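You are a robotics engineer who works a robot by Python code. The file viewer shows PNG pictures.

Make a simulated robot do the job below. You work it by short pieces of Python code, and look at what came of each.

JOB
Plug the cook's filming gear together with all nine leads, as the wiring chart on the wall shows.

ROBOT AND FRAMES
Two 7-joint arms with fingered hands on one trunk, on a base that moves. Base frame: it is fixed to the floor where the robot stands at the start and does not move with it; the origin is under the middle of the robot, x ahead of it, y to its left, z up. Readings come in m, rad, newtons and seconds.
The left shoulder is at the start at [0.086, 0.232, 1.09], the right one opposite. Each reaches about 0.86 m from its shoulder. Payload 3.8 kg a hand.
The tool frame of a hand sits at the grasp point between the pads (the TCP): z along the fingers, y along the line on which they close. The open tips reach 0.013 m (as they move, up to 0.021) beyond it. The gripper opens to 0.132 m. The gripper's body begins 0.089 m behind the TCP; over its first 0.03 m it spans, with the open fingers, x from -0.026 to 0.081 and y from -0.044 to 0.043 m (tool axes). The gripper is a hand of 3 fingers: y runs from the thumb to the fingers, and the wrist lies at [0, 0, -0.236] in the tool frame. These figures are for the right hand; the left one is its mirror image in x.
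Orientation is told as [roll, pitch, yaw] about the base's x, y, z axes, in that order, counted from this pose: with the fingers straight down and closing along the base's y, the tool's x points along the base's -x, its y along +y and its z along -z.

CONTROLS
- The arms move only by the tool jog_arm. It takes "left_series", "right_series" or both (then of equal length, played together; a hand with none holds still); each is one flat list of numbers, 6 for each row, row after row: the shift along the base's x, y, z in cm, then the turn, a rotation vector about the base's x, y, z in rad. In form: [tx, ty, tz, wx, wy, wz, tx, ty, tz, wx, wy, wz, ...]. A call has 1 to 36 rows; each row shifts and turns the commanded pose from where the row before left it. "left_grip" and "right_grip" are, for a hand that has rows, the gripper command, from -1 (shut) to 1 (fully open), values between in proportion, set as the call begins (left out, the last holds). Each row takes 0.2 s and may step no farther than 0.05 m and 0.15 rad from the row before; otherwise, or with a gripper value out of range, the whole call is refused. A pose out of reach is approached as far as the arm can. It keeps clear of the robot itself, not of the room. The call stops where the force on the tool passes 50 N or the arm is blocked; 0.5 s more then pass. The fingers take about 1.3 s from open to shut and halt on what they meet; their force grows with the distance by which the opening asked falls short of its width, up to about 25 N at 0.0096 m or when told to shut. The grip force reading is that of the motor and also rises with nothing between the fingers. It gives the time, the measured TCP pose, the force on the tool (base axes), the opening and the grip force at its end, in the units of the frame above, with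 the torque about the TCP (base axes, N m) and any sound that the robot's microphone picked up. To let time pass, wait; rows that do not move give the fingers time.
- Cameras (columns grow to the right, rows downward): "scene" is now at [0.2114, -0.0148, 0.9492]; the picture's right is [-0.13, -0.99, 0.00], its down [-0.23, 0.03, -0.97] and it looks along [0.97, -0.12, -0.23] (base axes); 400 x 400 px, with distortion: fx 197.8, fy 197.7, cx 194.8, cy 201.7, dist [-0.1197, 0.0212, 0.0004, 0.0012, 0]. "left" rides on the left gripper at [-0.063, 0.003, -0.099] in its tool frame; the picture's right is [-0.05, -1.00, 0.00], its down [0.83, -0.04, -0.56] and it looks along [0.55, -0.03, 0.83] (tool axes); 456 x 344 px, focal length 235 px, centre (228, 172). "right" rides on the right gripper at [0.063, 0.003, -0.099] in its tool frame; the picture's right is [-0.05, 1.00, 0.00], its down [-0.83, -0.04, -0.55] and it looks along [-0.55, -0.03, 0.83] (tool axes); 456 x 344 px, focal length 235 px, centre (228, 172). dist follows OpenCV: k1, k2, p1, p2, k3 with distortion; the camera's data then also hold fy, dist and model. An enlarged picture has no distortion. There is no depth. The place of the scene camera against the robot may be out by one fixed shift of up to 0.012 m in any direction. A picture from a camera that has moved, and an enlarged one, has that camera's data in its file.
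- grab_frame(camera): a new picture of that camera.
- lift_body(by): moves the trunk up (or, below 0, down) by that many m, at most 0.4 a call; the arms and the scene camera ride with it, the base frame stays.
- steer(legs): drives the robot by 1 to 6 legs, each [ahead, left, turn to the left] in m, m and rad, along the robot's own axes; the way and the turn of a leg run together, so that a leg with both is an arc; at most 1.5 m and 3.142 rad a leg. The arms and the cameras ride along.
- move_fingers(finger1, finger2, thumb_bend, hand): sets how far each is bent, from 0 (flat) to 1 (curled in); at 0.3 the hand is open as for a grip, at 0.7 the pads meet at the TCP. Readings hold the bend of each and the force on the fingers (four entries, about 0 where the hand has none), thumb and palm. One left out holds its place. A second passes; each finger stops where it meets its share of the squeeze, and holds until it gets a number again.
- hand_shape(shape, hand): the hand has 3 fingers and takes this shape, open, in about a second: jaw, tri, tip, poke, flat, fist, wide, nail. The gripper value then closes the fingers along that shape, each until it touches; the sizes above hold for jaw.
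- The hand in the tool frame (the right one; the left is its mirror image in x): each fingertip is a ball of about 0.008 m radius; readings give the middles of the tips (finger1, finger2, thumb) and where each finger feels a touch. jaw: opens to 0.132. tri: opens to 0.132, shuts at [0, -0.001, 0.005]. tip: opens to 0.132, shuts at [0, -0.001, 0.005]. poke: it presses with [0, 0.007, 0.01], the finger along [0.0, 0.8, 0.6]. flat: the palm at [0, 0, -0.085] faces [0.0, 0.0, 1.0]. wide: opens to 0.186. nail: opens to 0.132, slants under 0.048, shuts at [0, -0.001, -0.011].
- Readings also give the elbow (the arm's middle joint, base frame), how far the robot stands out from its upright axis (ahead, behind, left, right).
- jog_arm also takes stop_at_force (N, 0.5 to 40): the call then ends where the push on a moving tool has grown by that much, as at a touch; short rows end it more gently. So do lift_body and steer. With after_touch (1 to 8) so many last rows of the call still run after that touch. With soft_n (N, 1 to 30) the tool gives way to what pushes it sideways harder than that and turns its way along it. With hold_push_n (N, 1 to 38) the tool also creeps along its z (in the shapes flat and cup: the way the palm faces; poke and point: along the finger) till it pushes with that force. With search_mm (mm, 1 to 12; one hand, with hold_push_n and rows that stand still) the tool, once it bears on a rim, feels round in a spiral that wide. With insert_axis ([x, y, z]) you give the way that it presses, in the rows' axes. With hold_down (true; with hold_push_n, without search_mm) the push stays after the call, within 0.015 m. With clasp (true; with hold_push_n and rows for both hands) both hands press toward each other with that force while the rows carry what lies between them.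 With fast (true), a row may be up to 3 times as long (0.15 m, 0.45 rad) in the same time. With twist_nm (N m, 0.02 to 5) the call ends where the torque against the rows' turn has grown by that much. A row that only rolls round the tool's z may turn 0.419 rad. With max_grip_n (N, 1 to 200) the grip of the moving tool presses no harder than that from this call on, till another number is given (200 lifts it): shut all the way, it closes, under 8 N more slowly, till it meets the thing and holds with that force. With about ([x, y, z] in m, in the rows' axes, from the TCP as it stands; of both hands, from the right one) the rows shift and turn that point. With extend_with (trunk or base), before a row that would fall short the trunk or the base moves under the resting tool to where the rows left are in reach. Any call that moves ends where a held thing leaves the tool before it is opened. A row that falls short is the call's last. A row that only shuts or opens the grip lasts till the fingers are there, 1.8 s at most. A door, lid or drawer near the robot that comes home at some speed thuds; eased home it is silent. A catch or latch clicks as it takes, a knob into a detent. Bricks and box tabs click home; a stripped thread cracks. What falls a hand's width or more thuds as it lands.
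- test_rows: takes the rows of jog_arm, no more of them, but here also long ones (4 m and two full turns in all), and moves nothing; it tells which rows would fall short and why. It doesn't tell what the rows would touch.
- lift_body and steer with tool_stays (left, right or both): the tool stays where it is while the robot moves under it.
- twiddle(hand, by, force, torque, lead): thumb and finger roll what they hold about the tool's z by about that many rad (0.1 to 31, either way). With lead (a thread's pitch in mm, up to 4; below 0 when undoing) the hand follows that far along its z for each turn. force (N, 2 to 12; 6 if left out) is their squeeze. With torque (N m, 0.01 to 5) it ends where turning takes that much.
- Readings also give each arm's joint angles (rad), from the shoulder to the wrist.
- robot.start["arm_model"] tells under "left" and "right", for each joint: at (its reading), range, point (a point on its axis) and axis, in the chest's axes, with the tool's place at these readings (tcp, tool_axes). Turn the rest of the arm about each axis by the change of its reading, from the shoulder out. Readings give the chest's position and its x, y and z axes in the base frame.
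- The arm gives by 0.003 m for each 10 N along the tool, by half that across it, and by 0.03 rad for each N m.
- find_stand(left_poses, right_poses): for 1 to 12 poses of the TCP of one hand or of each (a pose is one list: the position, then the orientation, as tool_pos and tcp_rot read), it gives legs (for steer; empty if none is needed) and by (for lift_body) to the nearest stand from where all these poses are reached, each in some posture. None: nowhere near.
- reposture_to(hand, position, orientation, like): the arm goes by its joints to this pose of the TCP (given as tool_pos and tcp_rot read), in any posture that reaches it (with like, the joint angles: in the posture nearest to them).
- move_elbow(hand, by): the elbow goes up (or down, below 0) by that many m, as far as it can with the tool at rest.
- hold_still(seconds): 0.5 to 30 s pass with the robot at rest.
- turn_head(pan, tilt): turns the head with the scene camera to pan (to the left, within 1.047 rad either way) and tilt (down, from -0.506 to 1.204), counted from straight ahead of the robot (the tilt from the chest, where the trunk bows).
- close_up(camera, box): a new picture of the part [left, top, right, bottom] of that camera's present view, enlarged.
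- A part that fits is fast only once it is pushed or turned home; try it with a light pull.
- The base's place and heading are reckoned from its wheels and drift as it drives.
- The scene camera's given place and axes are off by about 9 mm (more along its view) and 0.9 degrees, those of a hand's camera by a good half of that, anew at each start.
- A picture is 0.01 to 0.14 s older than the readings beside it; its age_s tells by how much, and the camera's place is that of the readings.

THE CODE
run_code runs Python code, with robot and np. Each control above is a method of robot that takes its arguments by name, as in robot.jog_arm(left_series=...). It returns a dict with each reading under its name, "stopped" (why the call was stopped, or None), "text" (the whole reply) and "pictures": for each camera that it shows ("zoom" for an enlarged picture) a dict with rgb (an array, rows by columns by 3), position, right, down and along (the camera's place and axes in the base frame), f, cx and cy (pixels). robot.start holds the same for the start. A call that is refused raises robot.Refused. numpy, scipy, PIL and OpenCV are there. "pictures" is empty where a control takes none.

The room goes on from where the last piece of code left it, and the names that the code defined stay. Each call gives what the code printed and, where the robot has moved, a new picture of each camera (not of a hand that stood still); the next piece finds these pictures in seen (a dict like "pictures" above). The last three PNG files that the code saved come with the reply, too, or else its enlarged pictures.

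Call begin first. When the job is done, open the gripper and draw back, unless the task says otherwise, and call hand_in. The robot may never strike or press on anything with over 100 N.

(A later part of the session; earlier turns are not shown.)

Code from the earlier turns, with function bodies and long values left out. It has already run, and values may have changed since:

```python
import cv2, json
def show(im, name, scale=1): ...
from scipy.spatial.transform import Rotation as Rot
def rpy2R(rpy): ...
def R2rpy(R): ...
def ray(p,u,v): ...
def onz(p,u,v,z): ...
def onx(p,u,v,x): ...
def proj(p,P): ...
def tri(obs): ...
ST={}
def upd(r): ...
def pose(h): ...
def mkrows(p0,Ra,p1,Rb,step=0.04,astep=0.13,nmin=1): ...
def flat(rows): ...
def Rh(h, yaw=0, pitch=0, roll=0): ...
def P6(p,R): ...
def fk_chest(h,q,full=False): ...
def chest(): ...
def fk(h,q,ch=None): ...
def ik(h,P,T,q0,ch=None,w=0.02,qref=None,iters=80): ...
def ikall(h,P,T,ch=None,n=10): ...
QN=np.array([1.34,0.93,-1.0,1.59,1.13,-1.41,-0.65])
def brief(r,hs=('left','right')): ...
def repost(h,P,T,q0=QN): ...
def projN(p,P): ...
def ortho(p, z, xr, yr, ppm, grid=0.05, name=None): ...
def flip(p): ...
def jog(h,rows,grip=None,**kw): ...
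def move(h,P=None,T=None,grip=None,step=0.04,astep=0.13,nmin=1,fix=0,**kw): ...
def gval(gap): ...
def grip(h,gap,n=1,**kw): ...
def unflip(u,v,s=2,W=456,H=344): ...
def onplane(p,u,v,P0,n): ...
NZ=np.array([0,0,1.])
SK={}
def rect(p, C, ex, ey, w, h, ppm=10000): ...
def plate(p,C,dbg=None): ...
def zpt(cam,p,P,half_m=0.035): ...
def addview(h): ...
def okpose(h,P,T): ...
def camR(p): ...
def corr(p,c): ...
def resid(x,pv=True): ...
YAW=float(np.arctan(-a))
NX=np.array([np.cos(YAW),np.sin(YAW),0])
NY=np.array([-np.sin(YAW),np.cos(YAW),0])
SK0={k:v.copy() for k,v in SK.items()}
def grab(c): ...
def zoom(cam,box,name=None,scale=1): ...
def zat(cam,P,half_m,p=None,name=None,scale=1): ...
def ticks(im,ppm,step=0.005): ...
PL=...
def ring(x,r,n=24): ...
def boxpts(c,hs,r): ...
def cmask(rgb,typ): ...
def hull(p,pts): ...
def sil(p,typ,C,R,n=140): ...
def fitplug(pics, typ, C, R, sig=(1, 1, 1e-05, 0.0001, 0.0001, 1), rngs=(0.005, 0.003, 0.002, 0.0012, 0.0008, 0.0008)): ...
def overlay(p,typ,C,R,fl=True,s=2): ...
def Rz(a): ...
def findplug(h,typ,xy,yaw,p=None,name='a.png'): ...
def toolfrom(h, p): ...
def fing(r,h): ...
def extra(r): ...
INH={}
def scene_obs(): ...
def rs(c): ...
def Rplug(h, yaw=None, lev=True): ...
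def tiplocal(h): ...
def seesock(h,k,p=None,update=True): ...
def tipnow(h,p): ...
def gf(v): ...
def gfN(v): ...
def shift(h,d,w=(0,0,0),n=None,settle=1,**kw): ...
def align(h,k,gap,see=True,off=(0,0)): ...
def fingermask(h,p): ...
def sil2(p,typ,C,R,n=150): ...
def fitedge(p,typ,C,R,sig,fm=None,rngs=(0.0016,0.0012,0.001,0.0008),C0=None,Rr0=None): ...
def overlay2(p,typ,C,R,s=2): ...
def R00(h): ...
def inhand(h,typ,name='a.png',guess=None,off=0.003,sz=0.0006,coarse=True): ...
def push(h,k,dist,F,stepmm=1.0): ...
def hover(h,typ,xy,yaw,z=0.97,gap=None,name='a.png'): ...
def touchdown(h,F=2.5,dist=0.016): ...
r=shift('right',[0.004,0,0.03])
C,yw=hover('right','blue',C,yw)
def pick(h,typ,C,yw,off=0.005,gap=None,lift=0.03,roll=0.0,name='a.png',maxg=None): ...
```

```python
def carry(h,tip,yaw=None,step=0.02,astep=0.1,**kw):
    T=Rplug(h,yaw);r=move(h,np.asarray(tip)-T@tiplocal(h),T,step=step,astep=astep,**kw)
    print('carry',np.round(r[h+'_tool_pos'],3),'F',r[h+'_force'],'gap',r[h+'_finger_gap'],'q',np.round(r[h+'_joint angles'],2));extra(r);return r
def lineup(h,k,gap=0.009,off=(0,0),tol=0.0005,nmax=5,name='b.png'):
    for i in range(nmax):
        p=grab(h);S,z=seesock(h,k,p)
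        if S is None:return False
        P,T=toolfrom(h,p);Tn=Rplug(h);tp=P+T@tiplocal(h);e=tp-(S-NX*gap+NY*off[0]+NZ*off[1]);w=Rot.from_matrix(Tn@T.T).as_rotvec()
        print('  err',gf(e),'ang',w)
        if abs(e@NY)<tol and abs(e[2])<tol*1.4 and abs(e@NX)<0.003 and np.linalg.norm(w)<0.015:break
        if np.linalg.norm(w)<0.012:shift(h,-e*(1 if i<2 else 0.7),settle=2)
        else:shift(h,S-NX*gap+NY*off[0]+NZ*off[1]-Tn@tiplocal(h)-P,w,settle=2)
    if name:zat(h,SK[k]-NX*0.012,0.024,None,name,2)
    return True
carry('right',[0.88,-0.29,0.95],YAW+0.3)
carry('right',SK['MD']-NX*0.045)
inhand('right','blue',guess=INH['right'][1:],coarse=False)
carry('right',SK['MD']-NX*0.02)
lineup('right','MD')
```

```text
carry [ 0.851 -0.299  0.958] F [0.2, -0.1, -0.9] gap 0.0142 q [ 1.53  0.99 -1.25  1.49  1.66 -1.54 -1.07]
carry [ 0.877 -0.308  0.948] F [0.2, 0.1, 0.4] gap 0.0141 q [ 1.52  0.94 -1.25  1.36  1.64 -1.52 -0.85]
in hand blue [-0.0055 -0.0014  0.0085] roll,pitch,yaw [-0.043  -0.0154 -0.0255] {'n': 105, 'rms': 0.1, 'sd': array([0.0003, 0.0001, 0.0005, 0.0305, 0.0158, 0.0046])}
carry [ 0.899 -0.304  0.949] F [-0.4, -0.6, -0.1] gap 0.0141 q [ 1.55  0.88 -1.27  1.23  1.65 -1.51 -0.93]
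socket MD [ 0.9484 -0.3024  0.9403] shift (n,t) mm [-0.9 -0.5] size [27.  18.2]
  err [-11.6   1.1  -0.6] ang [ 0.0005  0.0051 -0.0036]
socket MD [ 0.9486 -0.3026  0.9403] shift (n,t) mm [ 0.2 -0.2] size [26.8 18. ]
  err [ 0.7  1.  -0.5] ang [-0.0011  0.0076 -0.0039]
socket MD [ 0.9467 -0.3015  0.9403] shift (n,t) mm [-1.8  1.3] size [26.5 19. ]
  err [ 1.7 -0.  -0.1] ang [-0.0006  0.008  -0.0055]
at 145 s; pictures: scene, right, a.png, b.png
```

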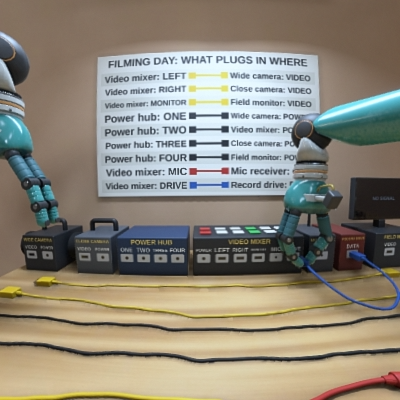

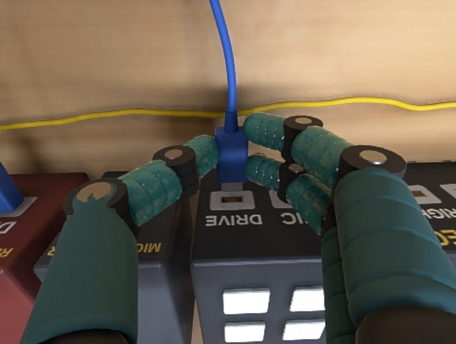

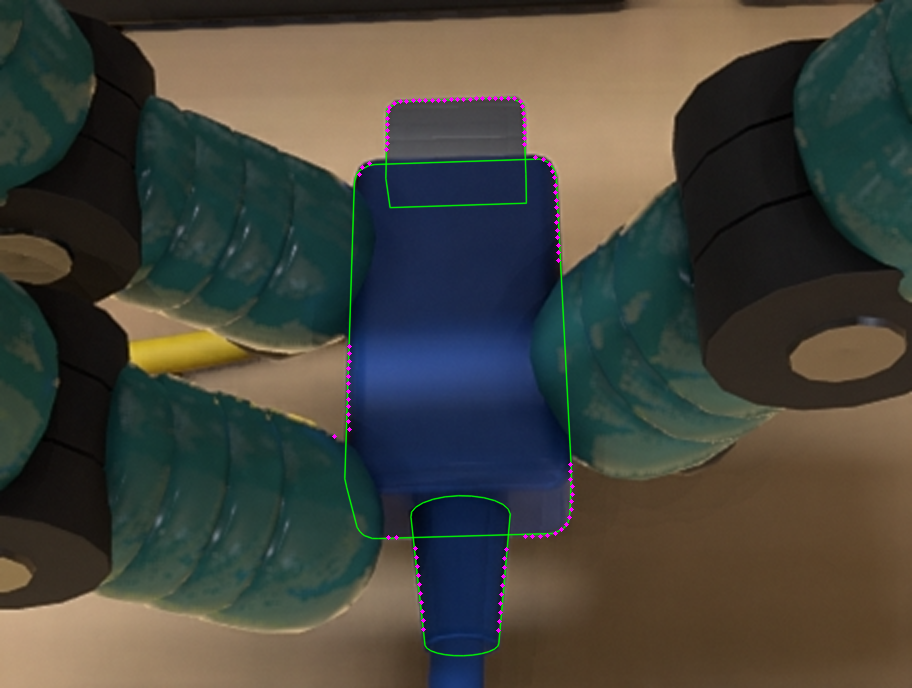

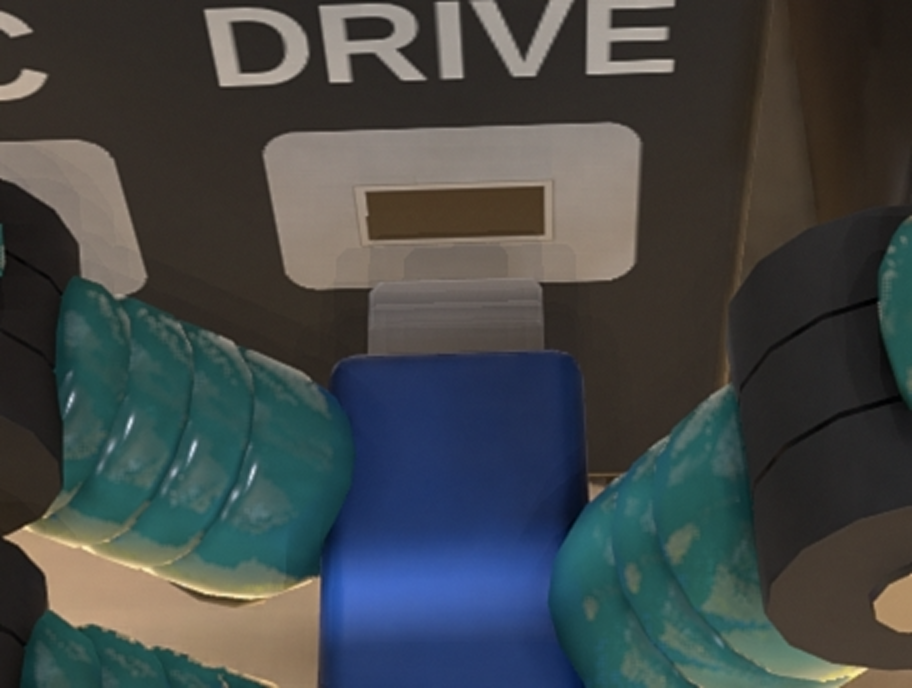

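```python
r=push('right','MD',0.014,5)
z=zat('right',SK['MD']-NX*0.01,0.022,None,'a.png',2)
```

```text
push: tip-socket [ 2.5 -1.5  0.5] F [-4.  -0.8 -0.1] M [0.0, 0.05, -0.03] ff [11.9, 10.6, 0.0, 0.1, 22.4, 0.1]
 >> stopped in row 14 (right hand): the force on the tool changed by as much as was asked; the commanded pose now lies on the row's line, as far along as the tool got
at 148 s; pictures: scene, right, a.png
```

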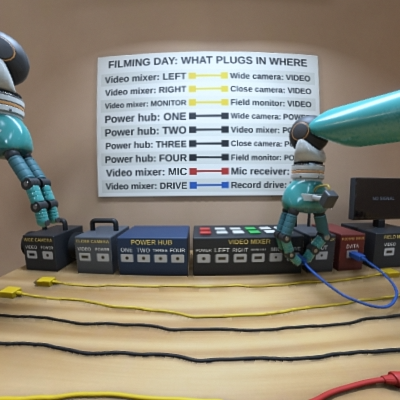

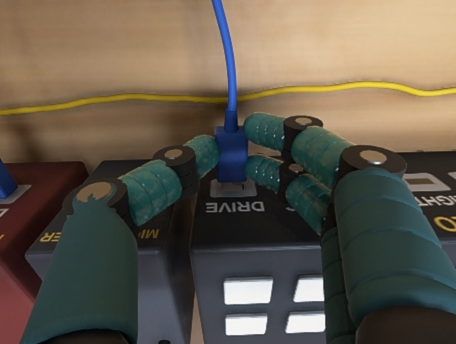

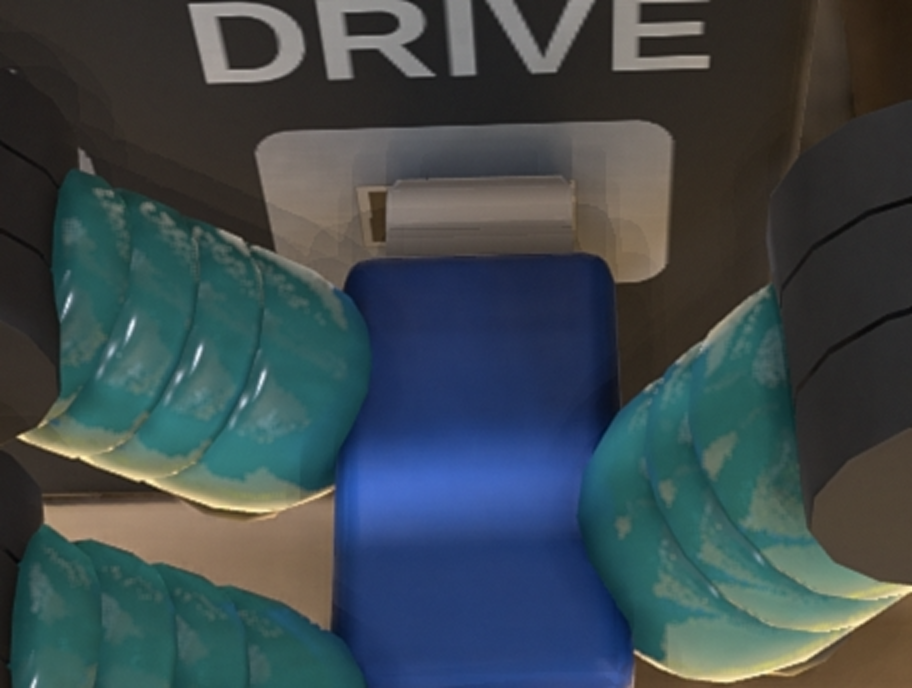

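```python
def faceview(h,k,name='a.png'):
    p=grab(h);z=zat(h,SK[k]-NX*0.004,0.02,p);P,T=toolfrom(h,p);typ,c,Rl=INH[h]
    im=ticks(rect(z,SK[k],-NY,-NZ,0.04,0.03,20000),20000,0.002)
    # predicted tip outline
    for part in('tip','body'):
        pts=(PL[typ][part]@Rl.T+c)@T.T+P;o=z['position'];t=((SK[k]-o)@NX)/((pts-o)@NX);q=o+(pts-o)*t[:,None]-SK[k]
        uv=np.stack([-q@NY,-q[:,2]],1)*20000+[399.5,299.5]
        cv2.polylines(im,[cv2.convexHull(uv.astype(np.int32))],True,(0,255,0),1)
    show(im,name)
faceview('right','MD','a.png')
shift('right',-NX*0.003);shift('right',NY*0.001-NZ*0.0023,settle=2)
faceview('right','MD','b.png')
r=push('right','MD',0.007,5)
faceview('right','MD','c.png')
```

```text
push: tip-socket [ 6.5 -0.5 -0.5] F [-1.5 -0.2  0.1] M [-0.06, 0.07, -0.02] ff [12.2, 10.0, 0.1, 0.1, 22.5, 0.0]
 >> stopped in row 7 (right hand): the force on the tool changed by as much as was asked; the commanded pose now lies on the row's line, as far along as the tool got
at 152 s; pictures: scene, a.png, b.png, c.png
```

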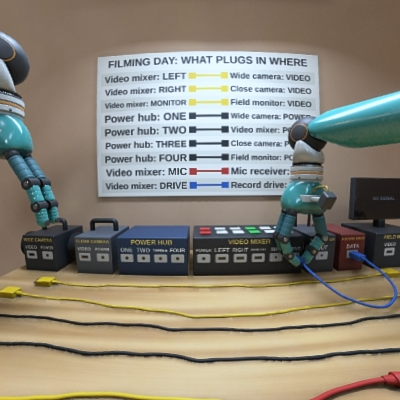

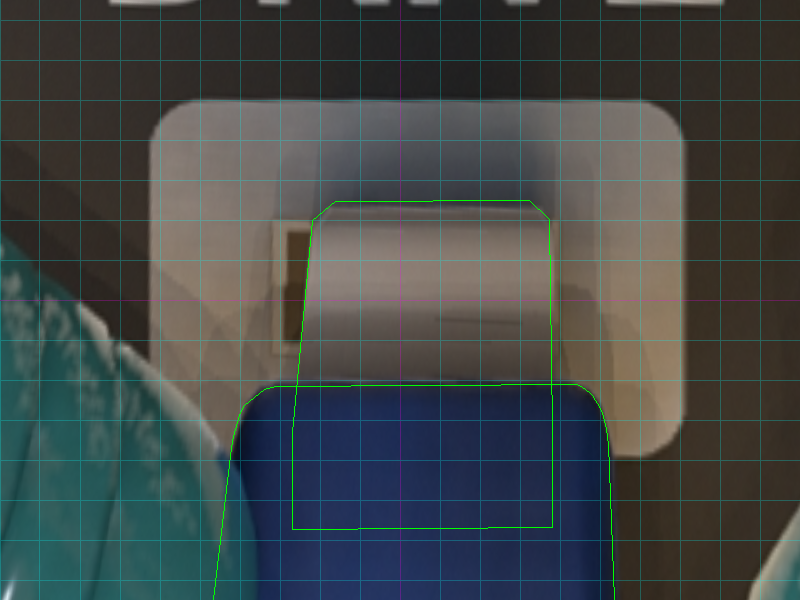

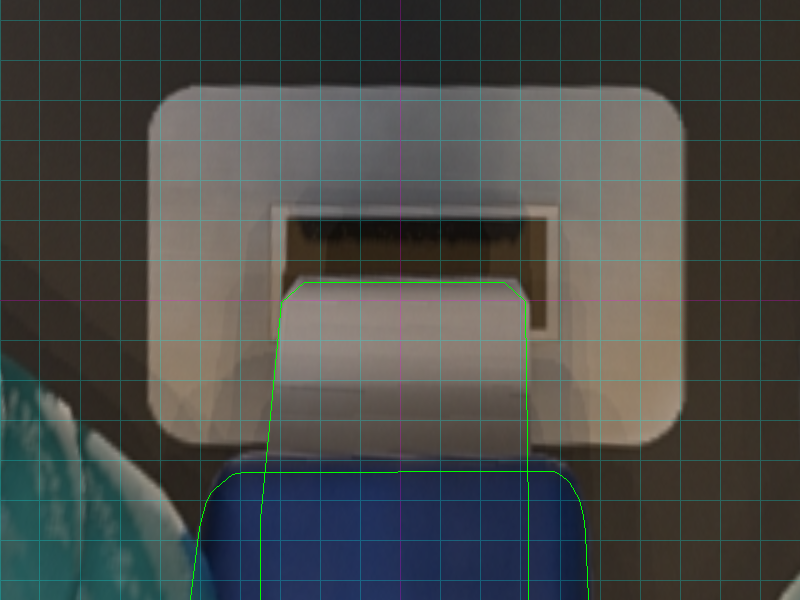

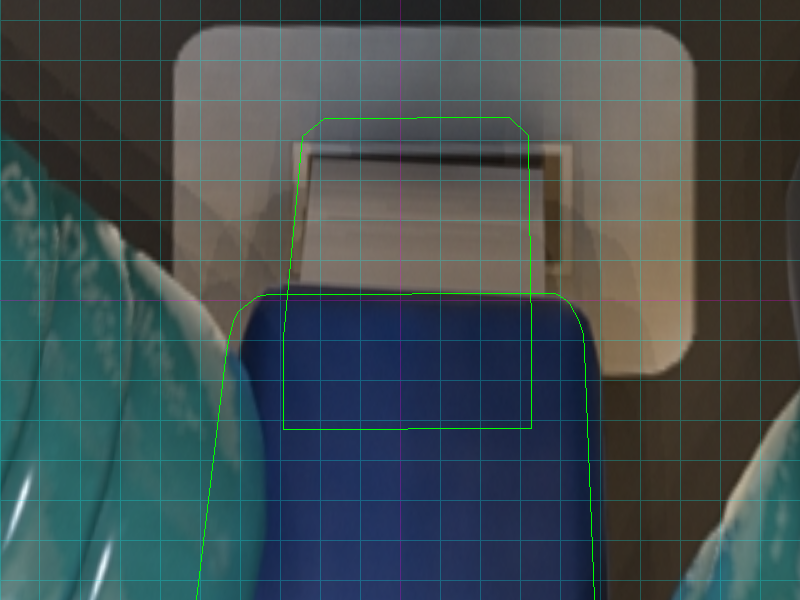

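```python
r=push('right','MD',0.009,10)
faceview('right','MD','c.png')
p=grab('right');show(flip(p),'a.png',2)
for k in ['RO','MC','MM','MR']:seesock('right',k,p,update=False)
```

```text
push: tip-socket [ 8.4 -0.8 -0.8] F [-3.8 -0.7 -1.7] M [0.0, 0.02, 0.02] ff [12.0, 10.3, 0.0, 0.1, 22.1, 0.1]
 >> stopped in row 9 (right hand): the force on the tool changed by as much as was asked; the commanded pose now lies on the row's line, as far along as the tool got
socket not seen RO
socket not seen MC
socket not seen MM
socket not seen MR
at 154 s; pictures: scene, a.png, c.png
```

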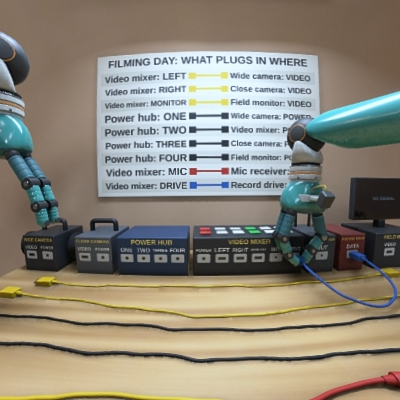

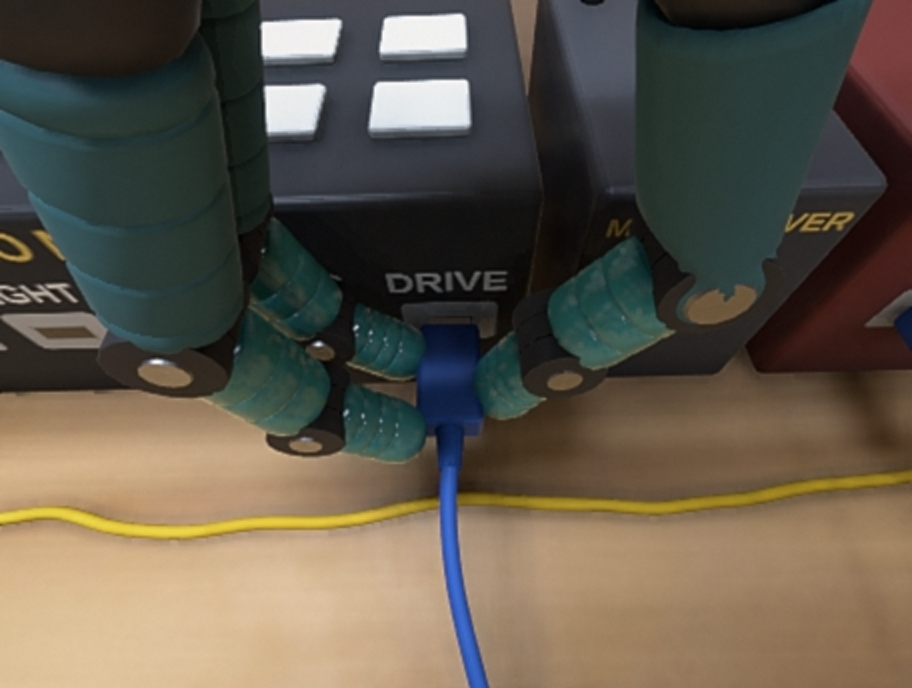

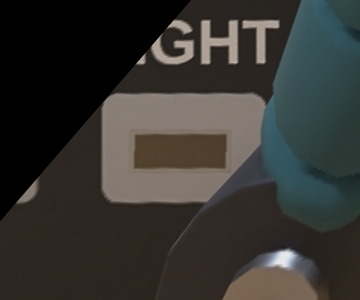

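```python
faceview('right','MD','a.png')
zat('right',SK['MD']-NX*0.012,0.026,None,'b.png',2)
zat('scene',SK['MD']-NX*0.015,0.04,None,'c.png',2)
r=upd(robot.hold_still(seconds=0.5));print(r['text'])
p=grab('right');print(gf(tipnow('right',p)[0]-SK['MD']))
```

```text
time_s: 154.7
left_tool_pos: [0.7865, 0.1848, 1.0502]
left_tcp_rot: [0.001, 0.001, -3.057]
left_force: [0.5, -0.2, -0.3]
left_mean force: [-0.24, 0.21, -0.24]
left_moment: [-0.04, -0.01, -0.02]
left_finger_gap: 0.1319
left_gripper_force: 0.2
left_shape: jaw
left_bend: [0.3, 0.3, 0.3]
left_finger forces: [0.2, 0.1, 0.0, 0.0, 0.1, 0.0]
left_fingertips: [[-0.0116, 0.074, 0.0052], [0.0119, 0.0738, 0.0058], [-0.0003, -0.0748, 0.0038]]
left_joint angles: [1.532, 1.211, -1.063, 1.616, 1.695, -1.735, -0.794]
left_elbow: [0.5419, 0.3487, 1.2326]
right_tool_pos: [0.9252, -0.3023, 0.9485]
right_tcp_rot: [0.042, 0.01, 0.098]
right_force: [-3.6, -1.1, -0.3]
right_mean force: [-3.42, -0.4, -0.56]
right_moment: [0.0, 0.04, -0.02]
right_finger_gap: 0.0133
right_gripper_force: 25.1
right_shape: jaw
right_bend: [0.67, 0.67, 0.66]
right_finger forces: [12.1, 10.2, 0.0, 0.0, 22.1, 0.0]
right_fingertips: [[0.0126, 0.0127, 0.0056], [-0.0127, 0.0126, 0.0043], [0.0007, -0.0149, 0.0034]]
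right_touch: [[0.0097, 0.0081, 0.0037], [-0.0115, 0.0082, 0.0035], [0.0005, -0.0091, 0.0039]]
right_joint angles: [1.566, 0.794, -1.265, 1.038, 1.63, -1.532, -1.033]
right_elbow: [0.6737, -0.4635, 1.1899]
trunk travel left (down, up): [-0.476, 0.006]
robot x, y, heading: [0.316, -0.1337, 0.07]
stands out: [0.649, 0.28, 0.532, 0.424]
chest position: [0.3047, -0.1325, 1.1798]
chest axes: [[0.986, 0.0703, -0.151], [-0.0711, 0.9975, 0.0001], [0.1506, 0.0107, 0.9885]]
head pan, tilt: [-0.002, 0.101]
[ 7.4 -0.  -2.4]
at 155 s; pictures: scene, a.png, b.png, c.png
```

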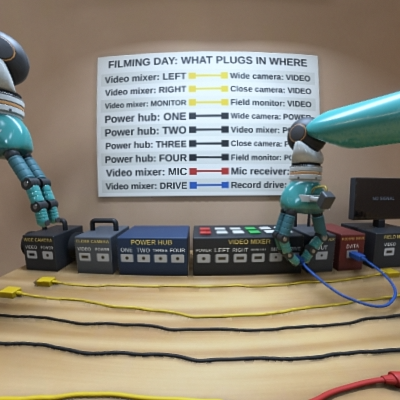

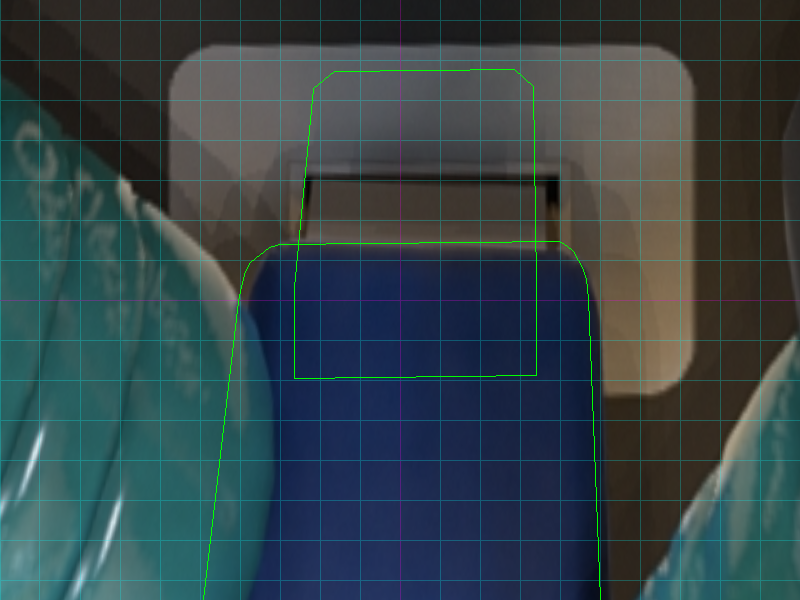

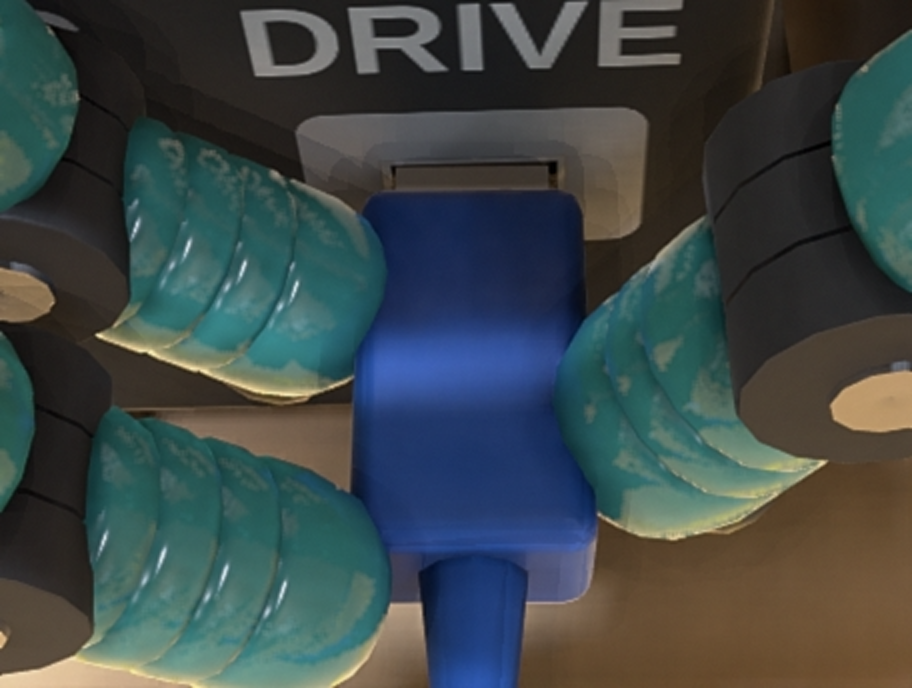

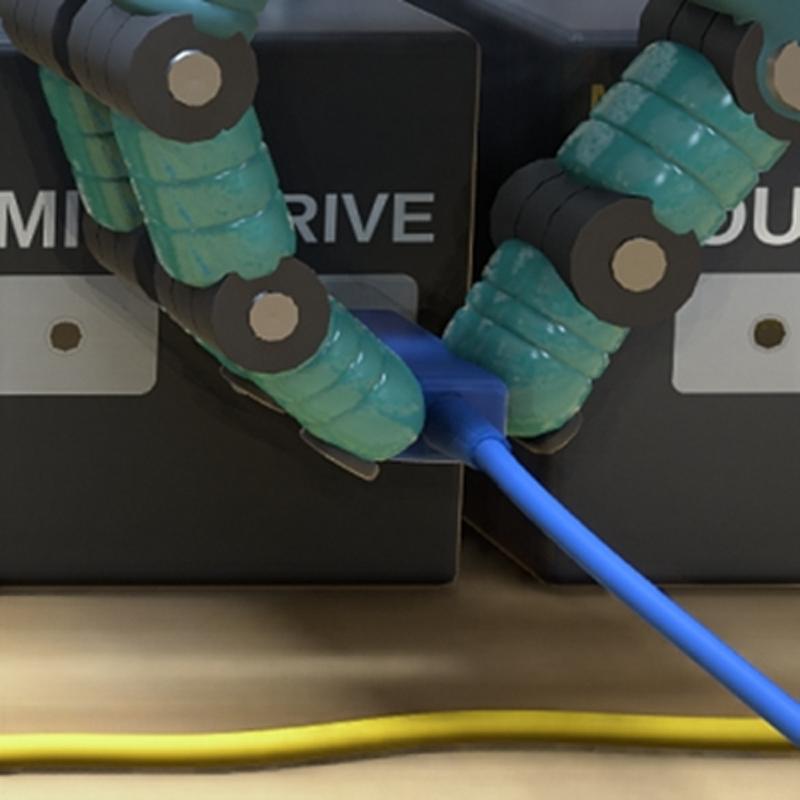

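```python
r=push('right','MD',0.014,18)
faceview('right','MD','a.png')
zat('right',SK['MD']-NX*0.012,0.026,None,'b.png',2)
```

```text
push: tip-socket [13.1 -0.2 -2.2] F [-8.3 -2.3  1. ] M [-0.03, -0.04, 0.09] ff [12.2, 12.2, 0.0, 0.0, 24.7, 0.0]
 >> heard: snap | stopped in row 14 (right hand): the force on the tool changed by as much as was asked; the commanded pose now lies on the row's line, as far along as the tool got
at 158 s; pictures: scene, right, a.png, b.png
```

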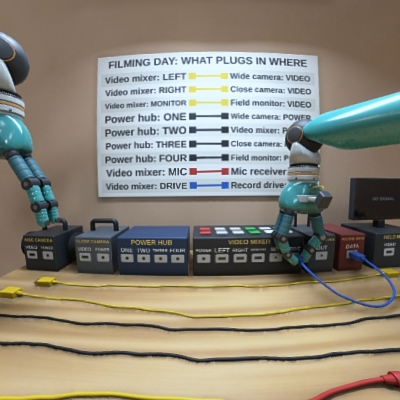

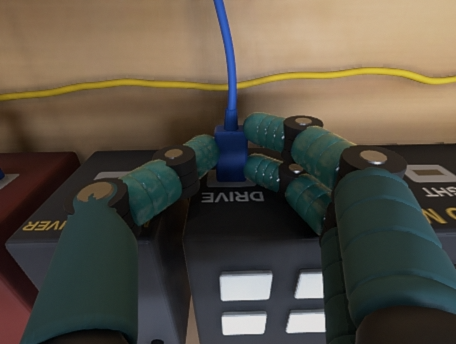

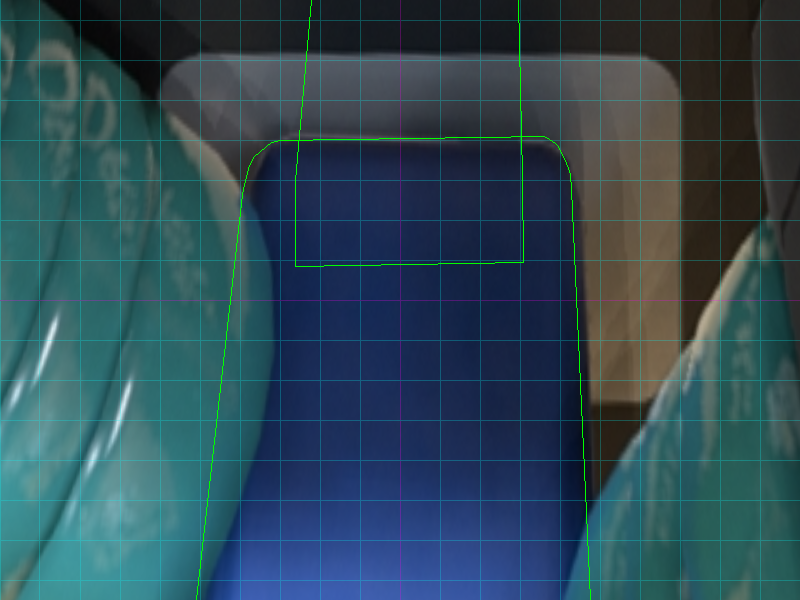

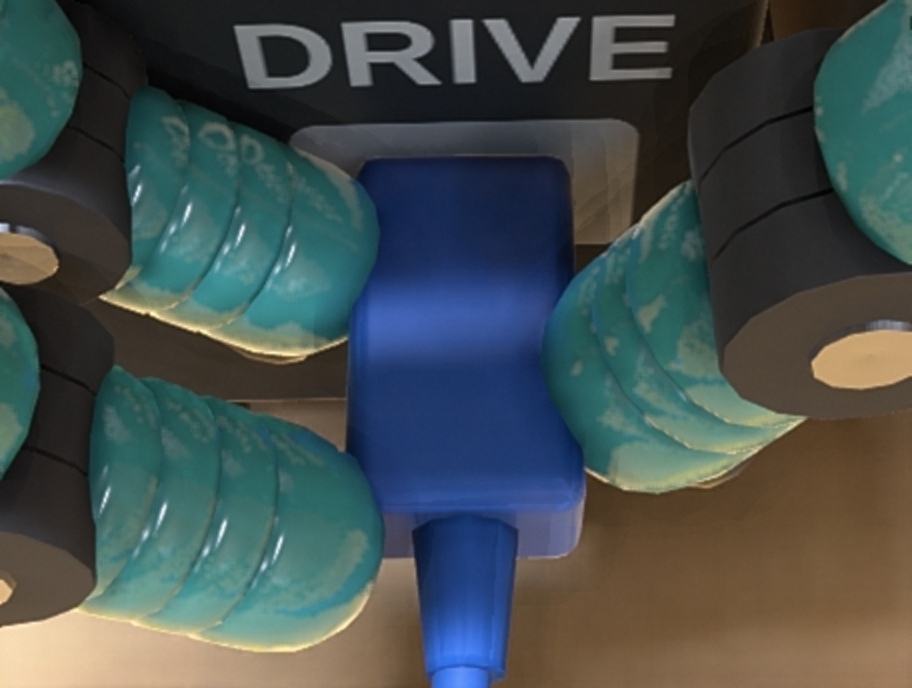

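```python
ZS=0.9385
for k in SK:SK[k]=SK0[k].copy()+NX*0.001;SK[k][2]=ZS
def release(h,typ,gap=None,up=0.06):
    r=upd(robot.hold_still(seconds=0.5));F=np.array(r[h+'_mean force'])@NX
    if F<-3:shift(h,NX*max(F+2,-12)*0.0003)
    r=grip(h,gap or PL[typ]['W']+0.009,n=2);fing(r,h);extra(r)
    r=shift(h,-NX*0.003+NZ*0.015,settle=0,n=3);fing(r,h)
    r=shift(h,-NX*0.02+NZ*(up-0.015));extra(r)
release('right','blue')
r=move('right',[0.85,-0.25,1.02],Rh('right',YAW,0.2),grip=gval(0.12))
p=grab('right');show(flip(p),'a.png',2)
for k in ['RO','MC','MM','MR','ML']:seesock('right',k,p,update=False)
ps=grab('scene');zat('scene',SK['MD']-NX*0.02,0.05,ps,'b.png',2)
```

```text
gap 0.0263 gf 0.0 ff [0.1, 0.0, 0.1, 0.0, 0.0, 0.1] tips [[0.0121, 0.0212, 0.0053], [-0.0116, 0.0197, 0.0046], [0.0, -0.0221, 0.0034]] F [-0.2, -0.5, -0.2]
 gap 0.0271 gf 0.0 ff [0.0, 0.1, 0.0, 0.0, 0.1, 0.0] tips [[0.0121, 0.0212, 0.0053], [-0.0127, 0.0205, 0.0044], [0.0, -0.0221, 0.0034]] F [0.0, 0.8, 0.2]
socket not seen RO
socket MC [ 0.9495 -0.2642  0.9385] shift (n,t) mm [ 1.8 -0.4] size [27.5 18.3]
socket MM [ 0.947  -0.2259  0.9385] shift (n,t) mm [ 1.8 -0. ] size [27.5 18.5]
socket MR [ 0.9445 -0.1875  0.9385] shift (n,t) mm [1.9 0.6] size [27.5 18.5]
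socket ML [ 0.942  -0.1491  0.9385] shift (n,t) mm [1.9 1.2] size [27.5 18.5]
at 164 s; pictures: scene, right, a.png, c.png, b.png
```

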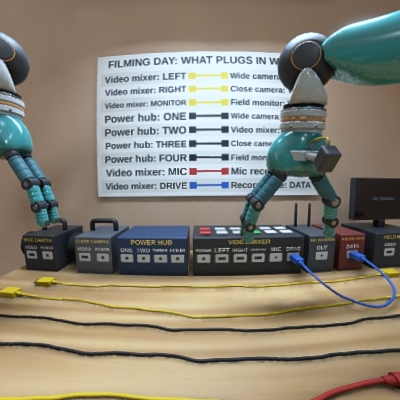

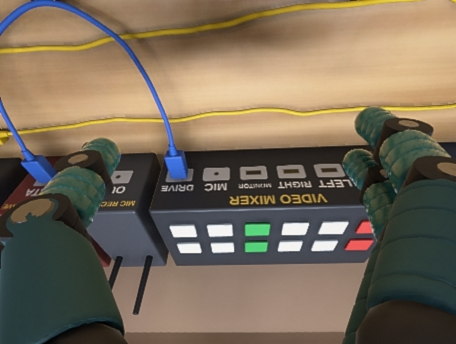

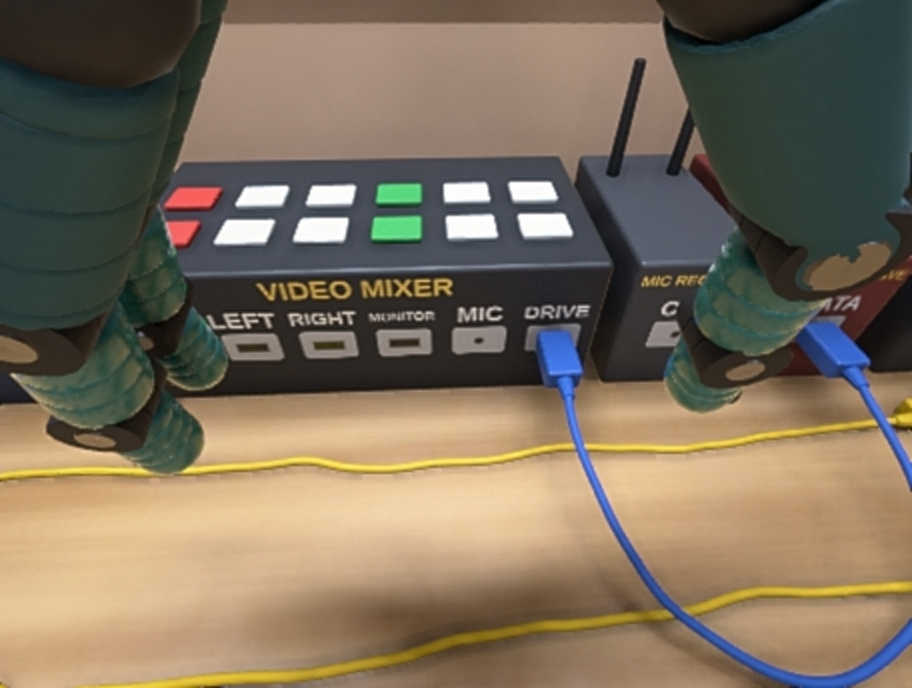

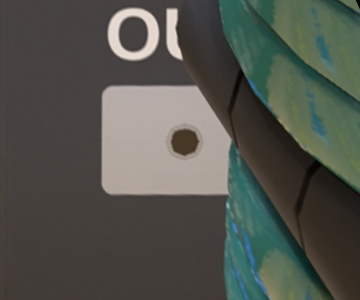

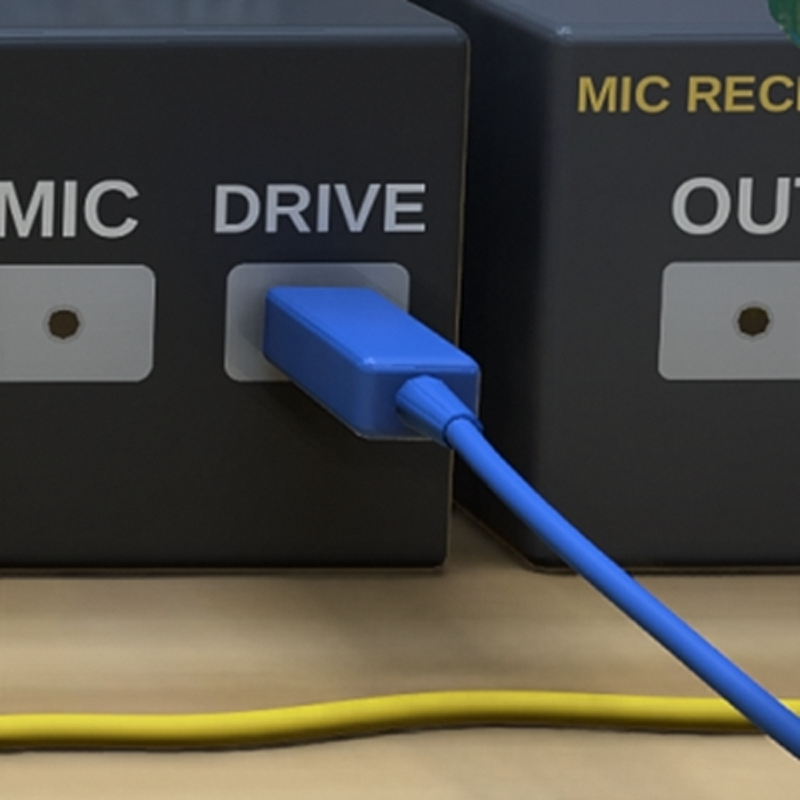

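```python
def base(): return np.array(ST['robot x, y, heading'])
def chest_at(b):
    pit=0.157;C=Rz(b[2])@Rot.from_euler('y',pit).as_matrix();return np.array([b[0],b[1],0])+Rz(b[2])@np.array([-0.011,0.001,1.178]),C
def reach(h,P,yaw,b):
    ch=chest_at(b);q,e,m=ik(h,P,Rh(h,yaw),QN,ch,iters=50);return e,m,q
for by in [-0.03,-0.13,-0.23,-0.30]:
  for h in ['left','right']:
    ok=[]
    for k in SK:
        e,m,q=reach(h,SK[k]-NX*0.016+NZ*0.008,YAW,[0.32-0.066*(by+0.13),by,YAW])
        if e<0.001 and q[3]>0.55:ok.append(k)
    print(by,h,ok)
for bx in [0.2,0.25,0.32]:
    print(bx,'red L',reach('left',[0.629,0.018,0.915],YAW+np.pi/2,[bx,-0.2,YAW]),'\n    red R',reach('right',[0.70,-0.31,0.915],YAW-np.pi/2,[bx,-0.2,YAW]))
```

```text
-0.03 left ['WV', 'WP', 'CV', 'CP', 'H1']
-0.03 right ['H3', 'H4', 'MP', 'ML', 'MR', 'MM', 'MC', 'MD', 'RO', 'DD']
-0.13 left ['WV', 'WP', 'CV', 'CP', 'H1', 'H2', 'H3', 'H4']
-0.13 right ['MP', 'ML', 'MR', 'MM', 'MC', 'MD', 'RO', 'DD', 'FV']
-0.23 left ['WP', 'CV', 'CP', 'H1', 'H2', 'H3', 'H4', 'MP', 'ML']
-0.23 right ['MM', 'MC', 'MD', 'RO', 'DD', 'FV', 'FP']
-0.3 left ['CV', 'CP', 'H1', 'H2', 'H3', 'H4', 'MP', 'ML', 'MR', 'MM']
-0.3 right ['MD', 'RO', 'DD', 'FV', 'FP']
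0.2 red L (np.float64(2.253599201073159e-16), np.float64(0.34806927700548407), array([ 1.228 ,  0.9871, -0.9745,  1.8662,  1.4147, -1.6591,  1.0896])) 
    red R (np.float64(4.657572957915276e-16), np.float64(0.32263144987825987), array([ 1.3136,  0.7989, -0.9934,  1.6138,  1.3691, -1.6845,  1.0276]))
0.25 red L (np.float64(3.20961689068406e-16), np.float64(0.3679421728657404), array([ 1.1909,  1.0715, -0.9804,  2.0711,  1.4349, -1.6392,  1.2136])) 
    red R (np.float64(2.5870290290772977e-16), np.float64(0.3486971338114553), array([ 1.3012,  0.8781, -1.0363,  1.8354,  1.4098, -1.6584,  1.1842]))
0.32 red L (np.float64(2.765343524899025e-16), np.float64(0.17893435482140152), array([ 1.1366,  1.1662, -0.9761,  2.3343,  1.4416, -1.6195,  1.3818])) 
    red R (np.float64(2.7356928116086666e-16), np.float64(0.3763438005271018), array([ 1.2933,  0.952 , -1.0825,  2.1087,  1.4339, -1.6308,  1.3968]))
at 164 s; pictures: none, as the robot has not moved
```

```python
def gobase(x,y,**kw):
    b=base();d=Rz(b[2]).T@np.array([x-b[0],y-b[1],0])
    dth=YAW-b[2]
    r=upd(robot.steer(legs=[[float(d[0]),float(d[1]),float(dth) if abs(dth)>0.015 else 0.0]],**kw));print('base',r['robot x, y, heading'],r['stopped']);extra(r);return r
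r=move('right',[0.80,-0.25,1.05],Rh('right',YAW,0))
gobase(0.14,0.08)
brief(ST|{'stopped':None})
print(reach('right',[0.629,0.018,0.915],YAW+np.pi/2,base()))
C,yw=hover('right','red',[0.629,0.018],YAW+np.pi/2)
```

```text
base [0.1428, 0.0829, 0.072] None
t=167.9 stopped=None
 left pos [0.6139, 0.3945, 1.0496] rot [-0.001, -0.001, -3.057] F [0.9, 0.8, 0.2] M [0.0, 0.03, 0.0] gap 0.1319 gf 0.1 q [1.53, 1.21, -1.06, 1.62, 1.7, -1.74, -0.79]
 right pos [0.6289, -0.039, 1.0491] rot [-0.002, 0.003, 0.062] F [0.1, 0.0, -0.2] M [0.03, -0.01, 0.02] gap 0.1208 gf 0.0 q [1.68, 0.97, -1.18, 1.66, 1.74, -1.69, -0.49]
(np.float64(1.578197555115717e-16), np.float64(0.39939049367475565), array([ 1.4217,  0.7504, -1.1343,  1.6191,  1.4338, -1.6077, -1.9989]))
q [ 1.57  0.78 -1.2   1.62  1.57 -1.61 -1.98]
plug red [0.6327 0.0094 0.906 ] yaw 1.636 score 0.96 146 0.22
at 171 s; pictures: scene, right, left, a.png
```

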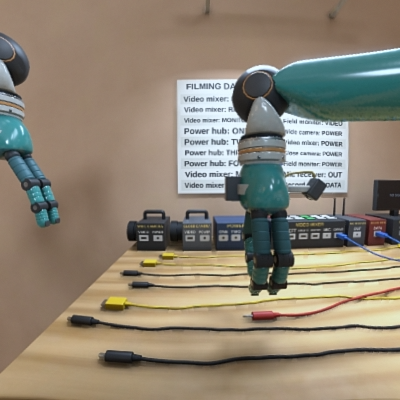

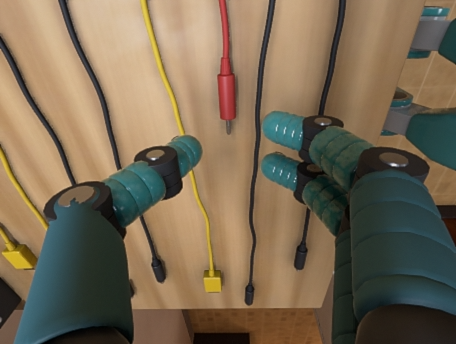

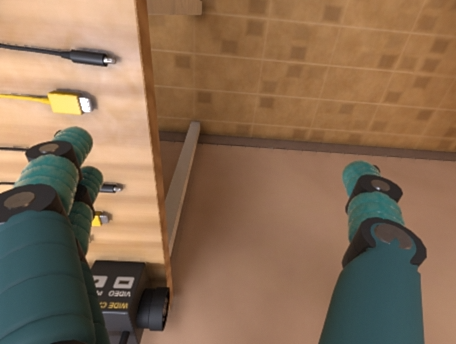

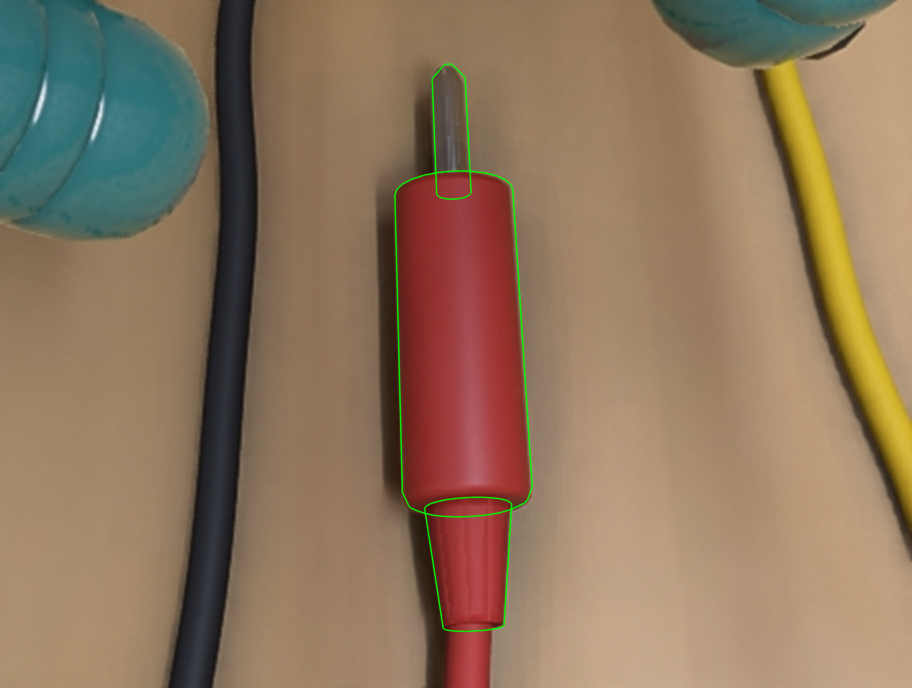

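```python
def pick(h,typ,C,yw,off=0.005,gap=None,lift=0.03,roll=0.0,name='a.png',maxg=None,side=0.0,press=0.001):
    gap=gap or PL[typ]['W']+0.009
    def G_(C,yw):return C-np.array([np.cos(yw),np.sin(yw),0])*off+np.array([-np.sin(yw),np.cos(yw),0])*side
    G=G_(C,yw)
    r=move(h,[G[0],G[1],0.934],Rh(h,yw,0,roll),grip=gval(gap),step=0.02)
    p=grab(h);C,yw=findplug(h,typ,C,yw,p,name=None);P,T=toolfrom(h,p)
    G=G_(C,yw);G[2]=0.922
    r=shift(h,G-P,Rot.from_matrix(Rh(h,yw,0,roll)@T.T).as_rotvec())
    r=touchdown(h)
    if r[h+'_tool_pos'][2]>0.9162 or not r['stopped']: print('unexpected touch height');return False
    if press:r=shift(h,[0,0,-press]);print('pressed',r[h+'_tool_pos'][2],r[h+'_force'])
    kw={} if maxg is None else dict(max_grip_n=maxg)
    r=grip(h,0,**kw);fing(r,h);extra(r)
    r=jog(h,[[0,0,0.5,0,0,0]]*int(lift/0.005));fing(r,h);extra(r)
    inhand(h,typ,name=name,off=off+0.001)
    return True
pick('right','red',C,yw,gap=0.018)
zat('scene',pose('right')[0],0.035,None,'b.png',2)
```

```text
plug red [0.6343 0.0097 0.906 ] yaw 1.615 score 0.96 114 0.34
touch z 0.9141 F [0.6, -0.3, 1.1] [0.1, 0.1, 0.0, 0.1, 0.2, 0.0] stopped
pressed 0.9138 [-0.3, 0.2, 2.3]
 gap 0.0058 gf 4.4 ff [1.1, 2.1, 0.2, 0.1, 4.4, 0.0] tips [[0.0126, 0.011, 0.0067], [-0.0113, 0.0121, 0.0054], [-0.0002, -0.0123, 0.0049]] F [0.3, -1.1, 3.6]
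 gap 0.0 gf 7.9 ff [0.1, 0.0, 0.1, 0.1, 0.1, 0.1] tips [[0.012, 0.0042, 0.005], [-0.0117, 0.005, 0.0053], [-0.0005, -0.005, 0.0035]] F [0.0, 0.3, 1.1]
 >> stopped in row 4 (right hand): the held thing left the tool; the commanded pose is now the measured one
in hand red [-0.0038 -0.0019  0.0078] roll,pitch,yaw [ 0.     -0.0006 -0.0049] {'n': 48, 'rms': 0.25, 'sd': array([0.0006, 0.0001, 0.0006, 0.001 , 0.0494, 0.0056])}
at 177 s; pictures: scene, right, a.png, b.png
```

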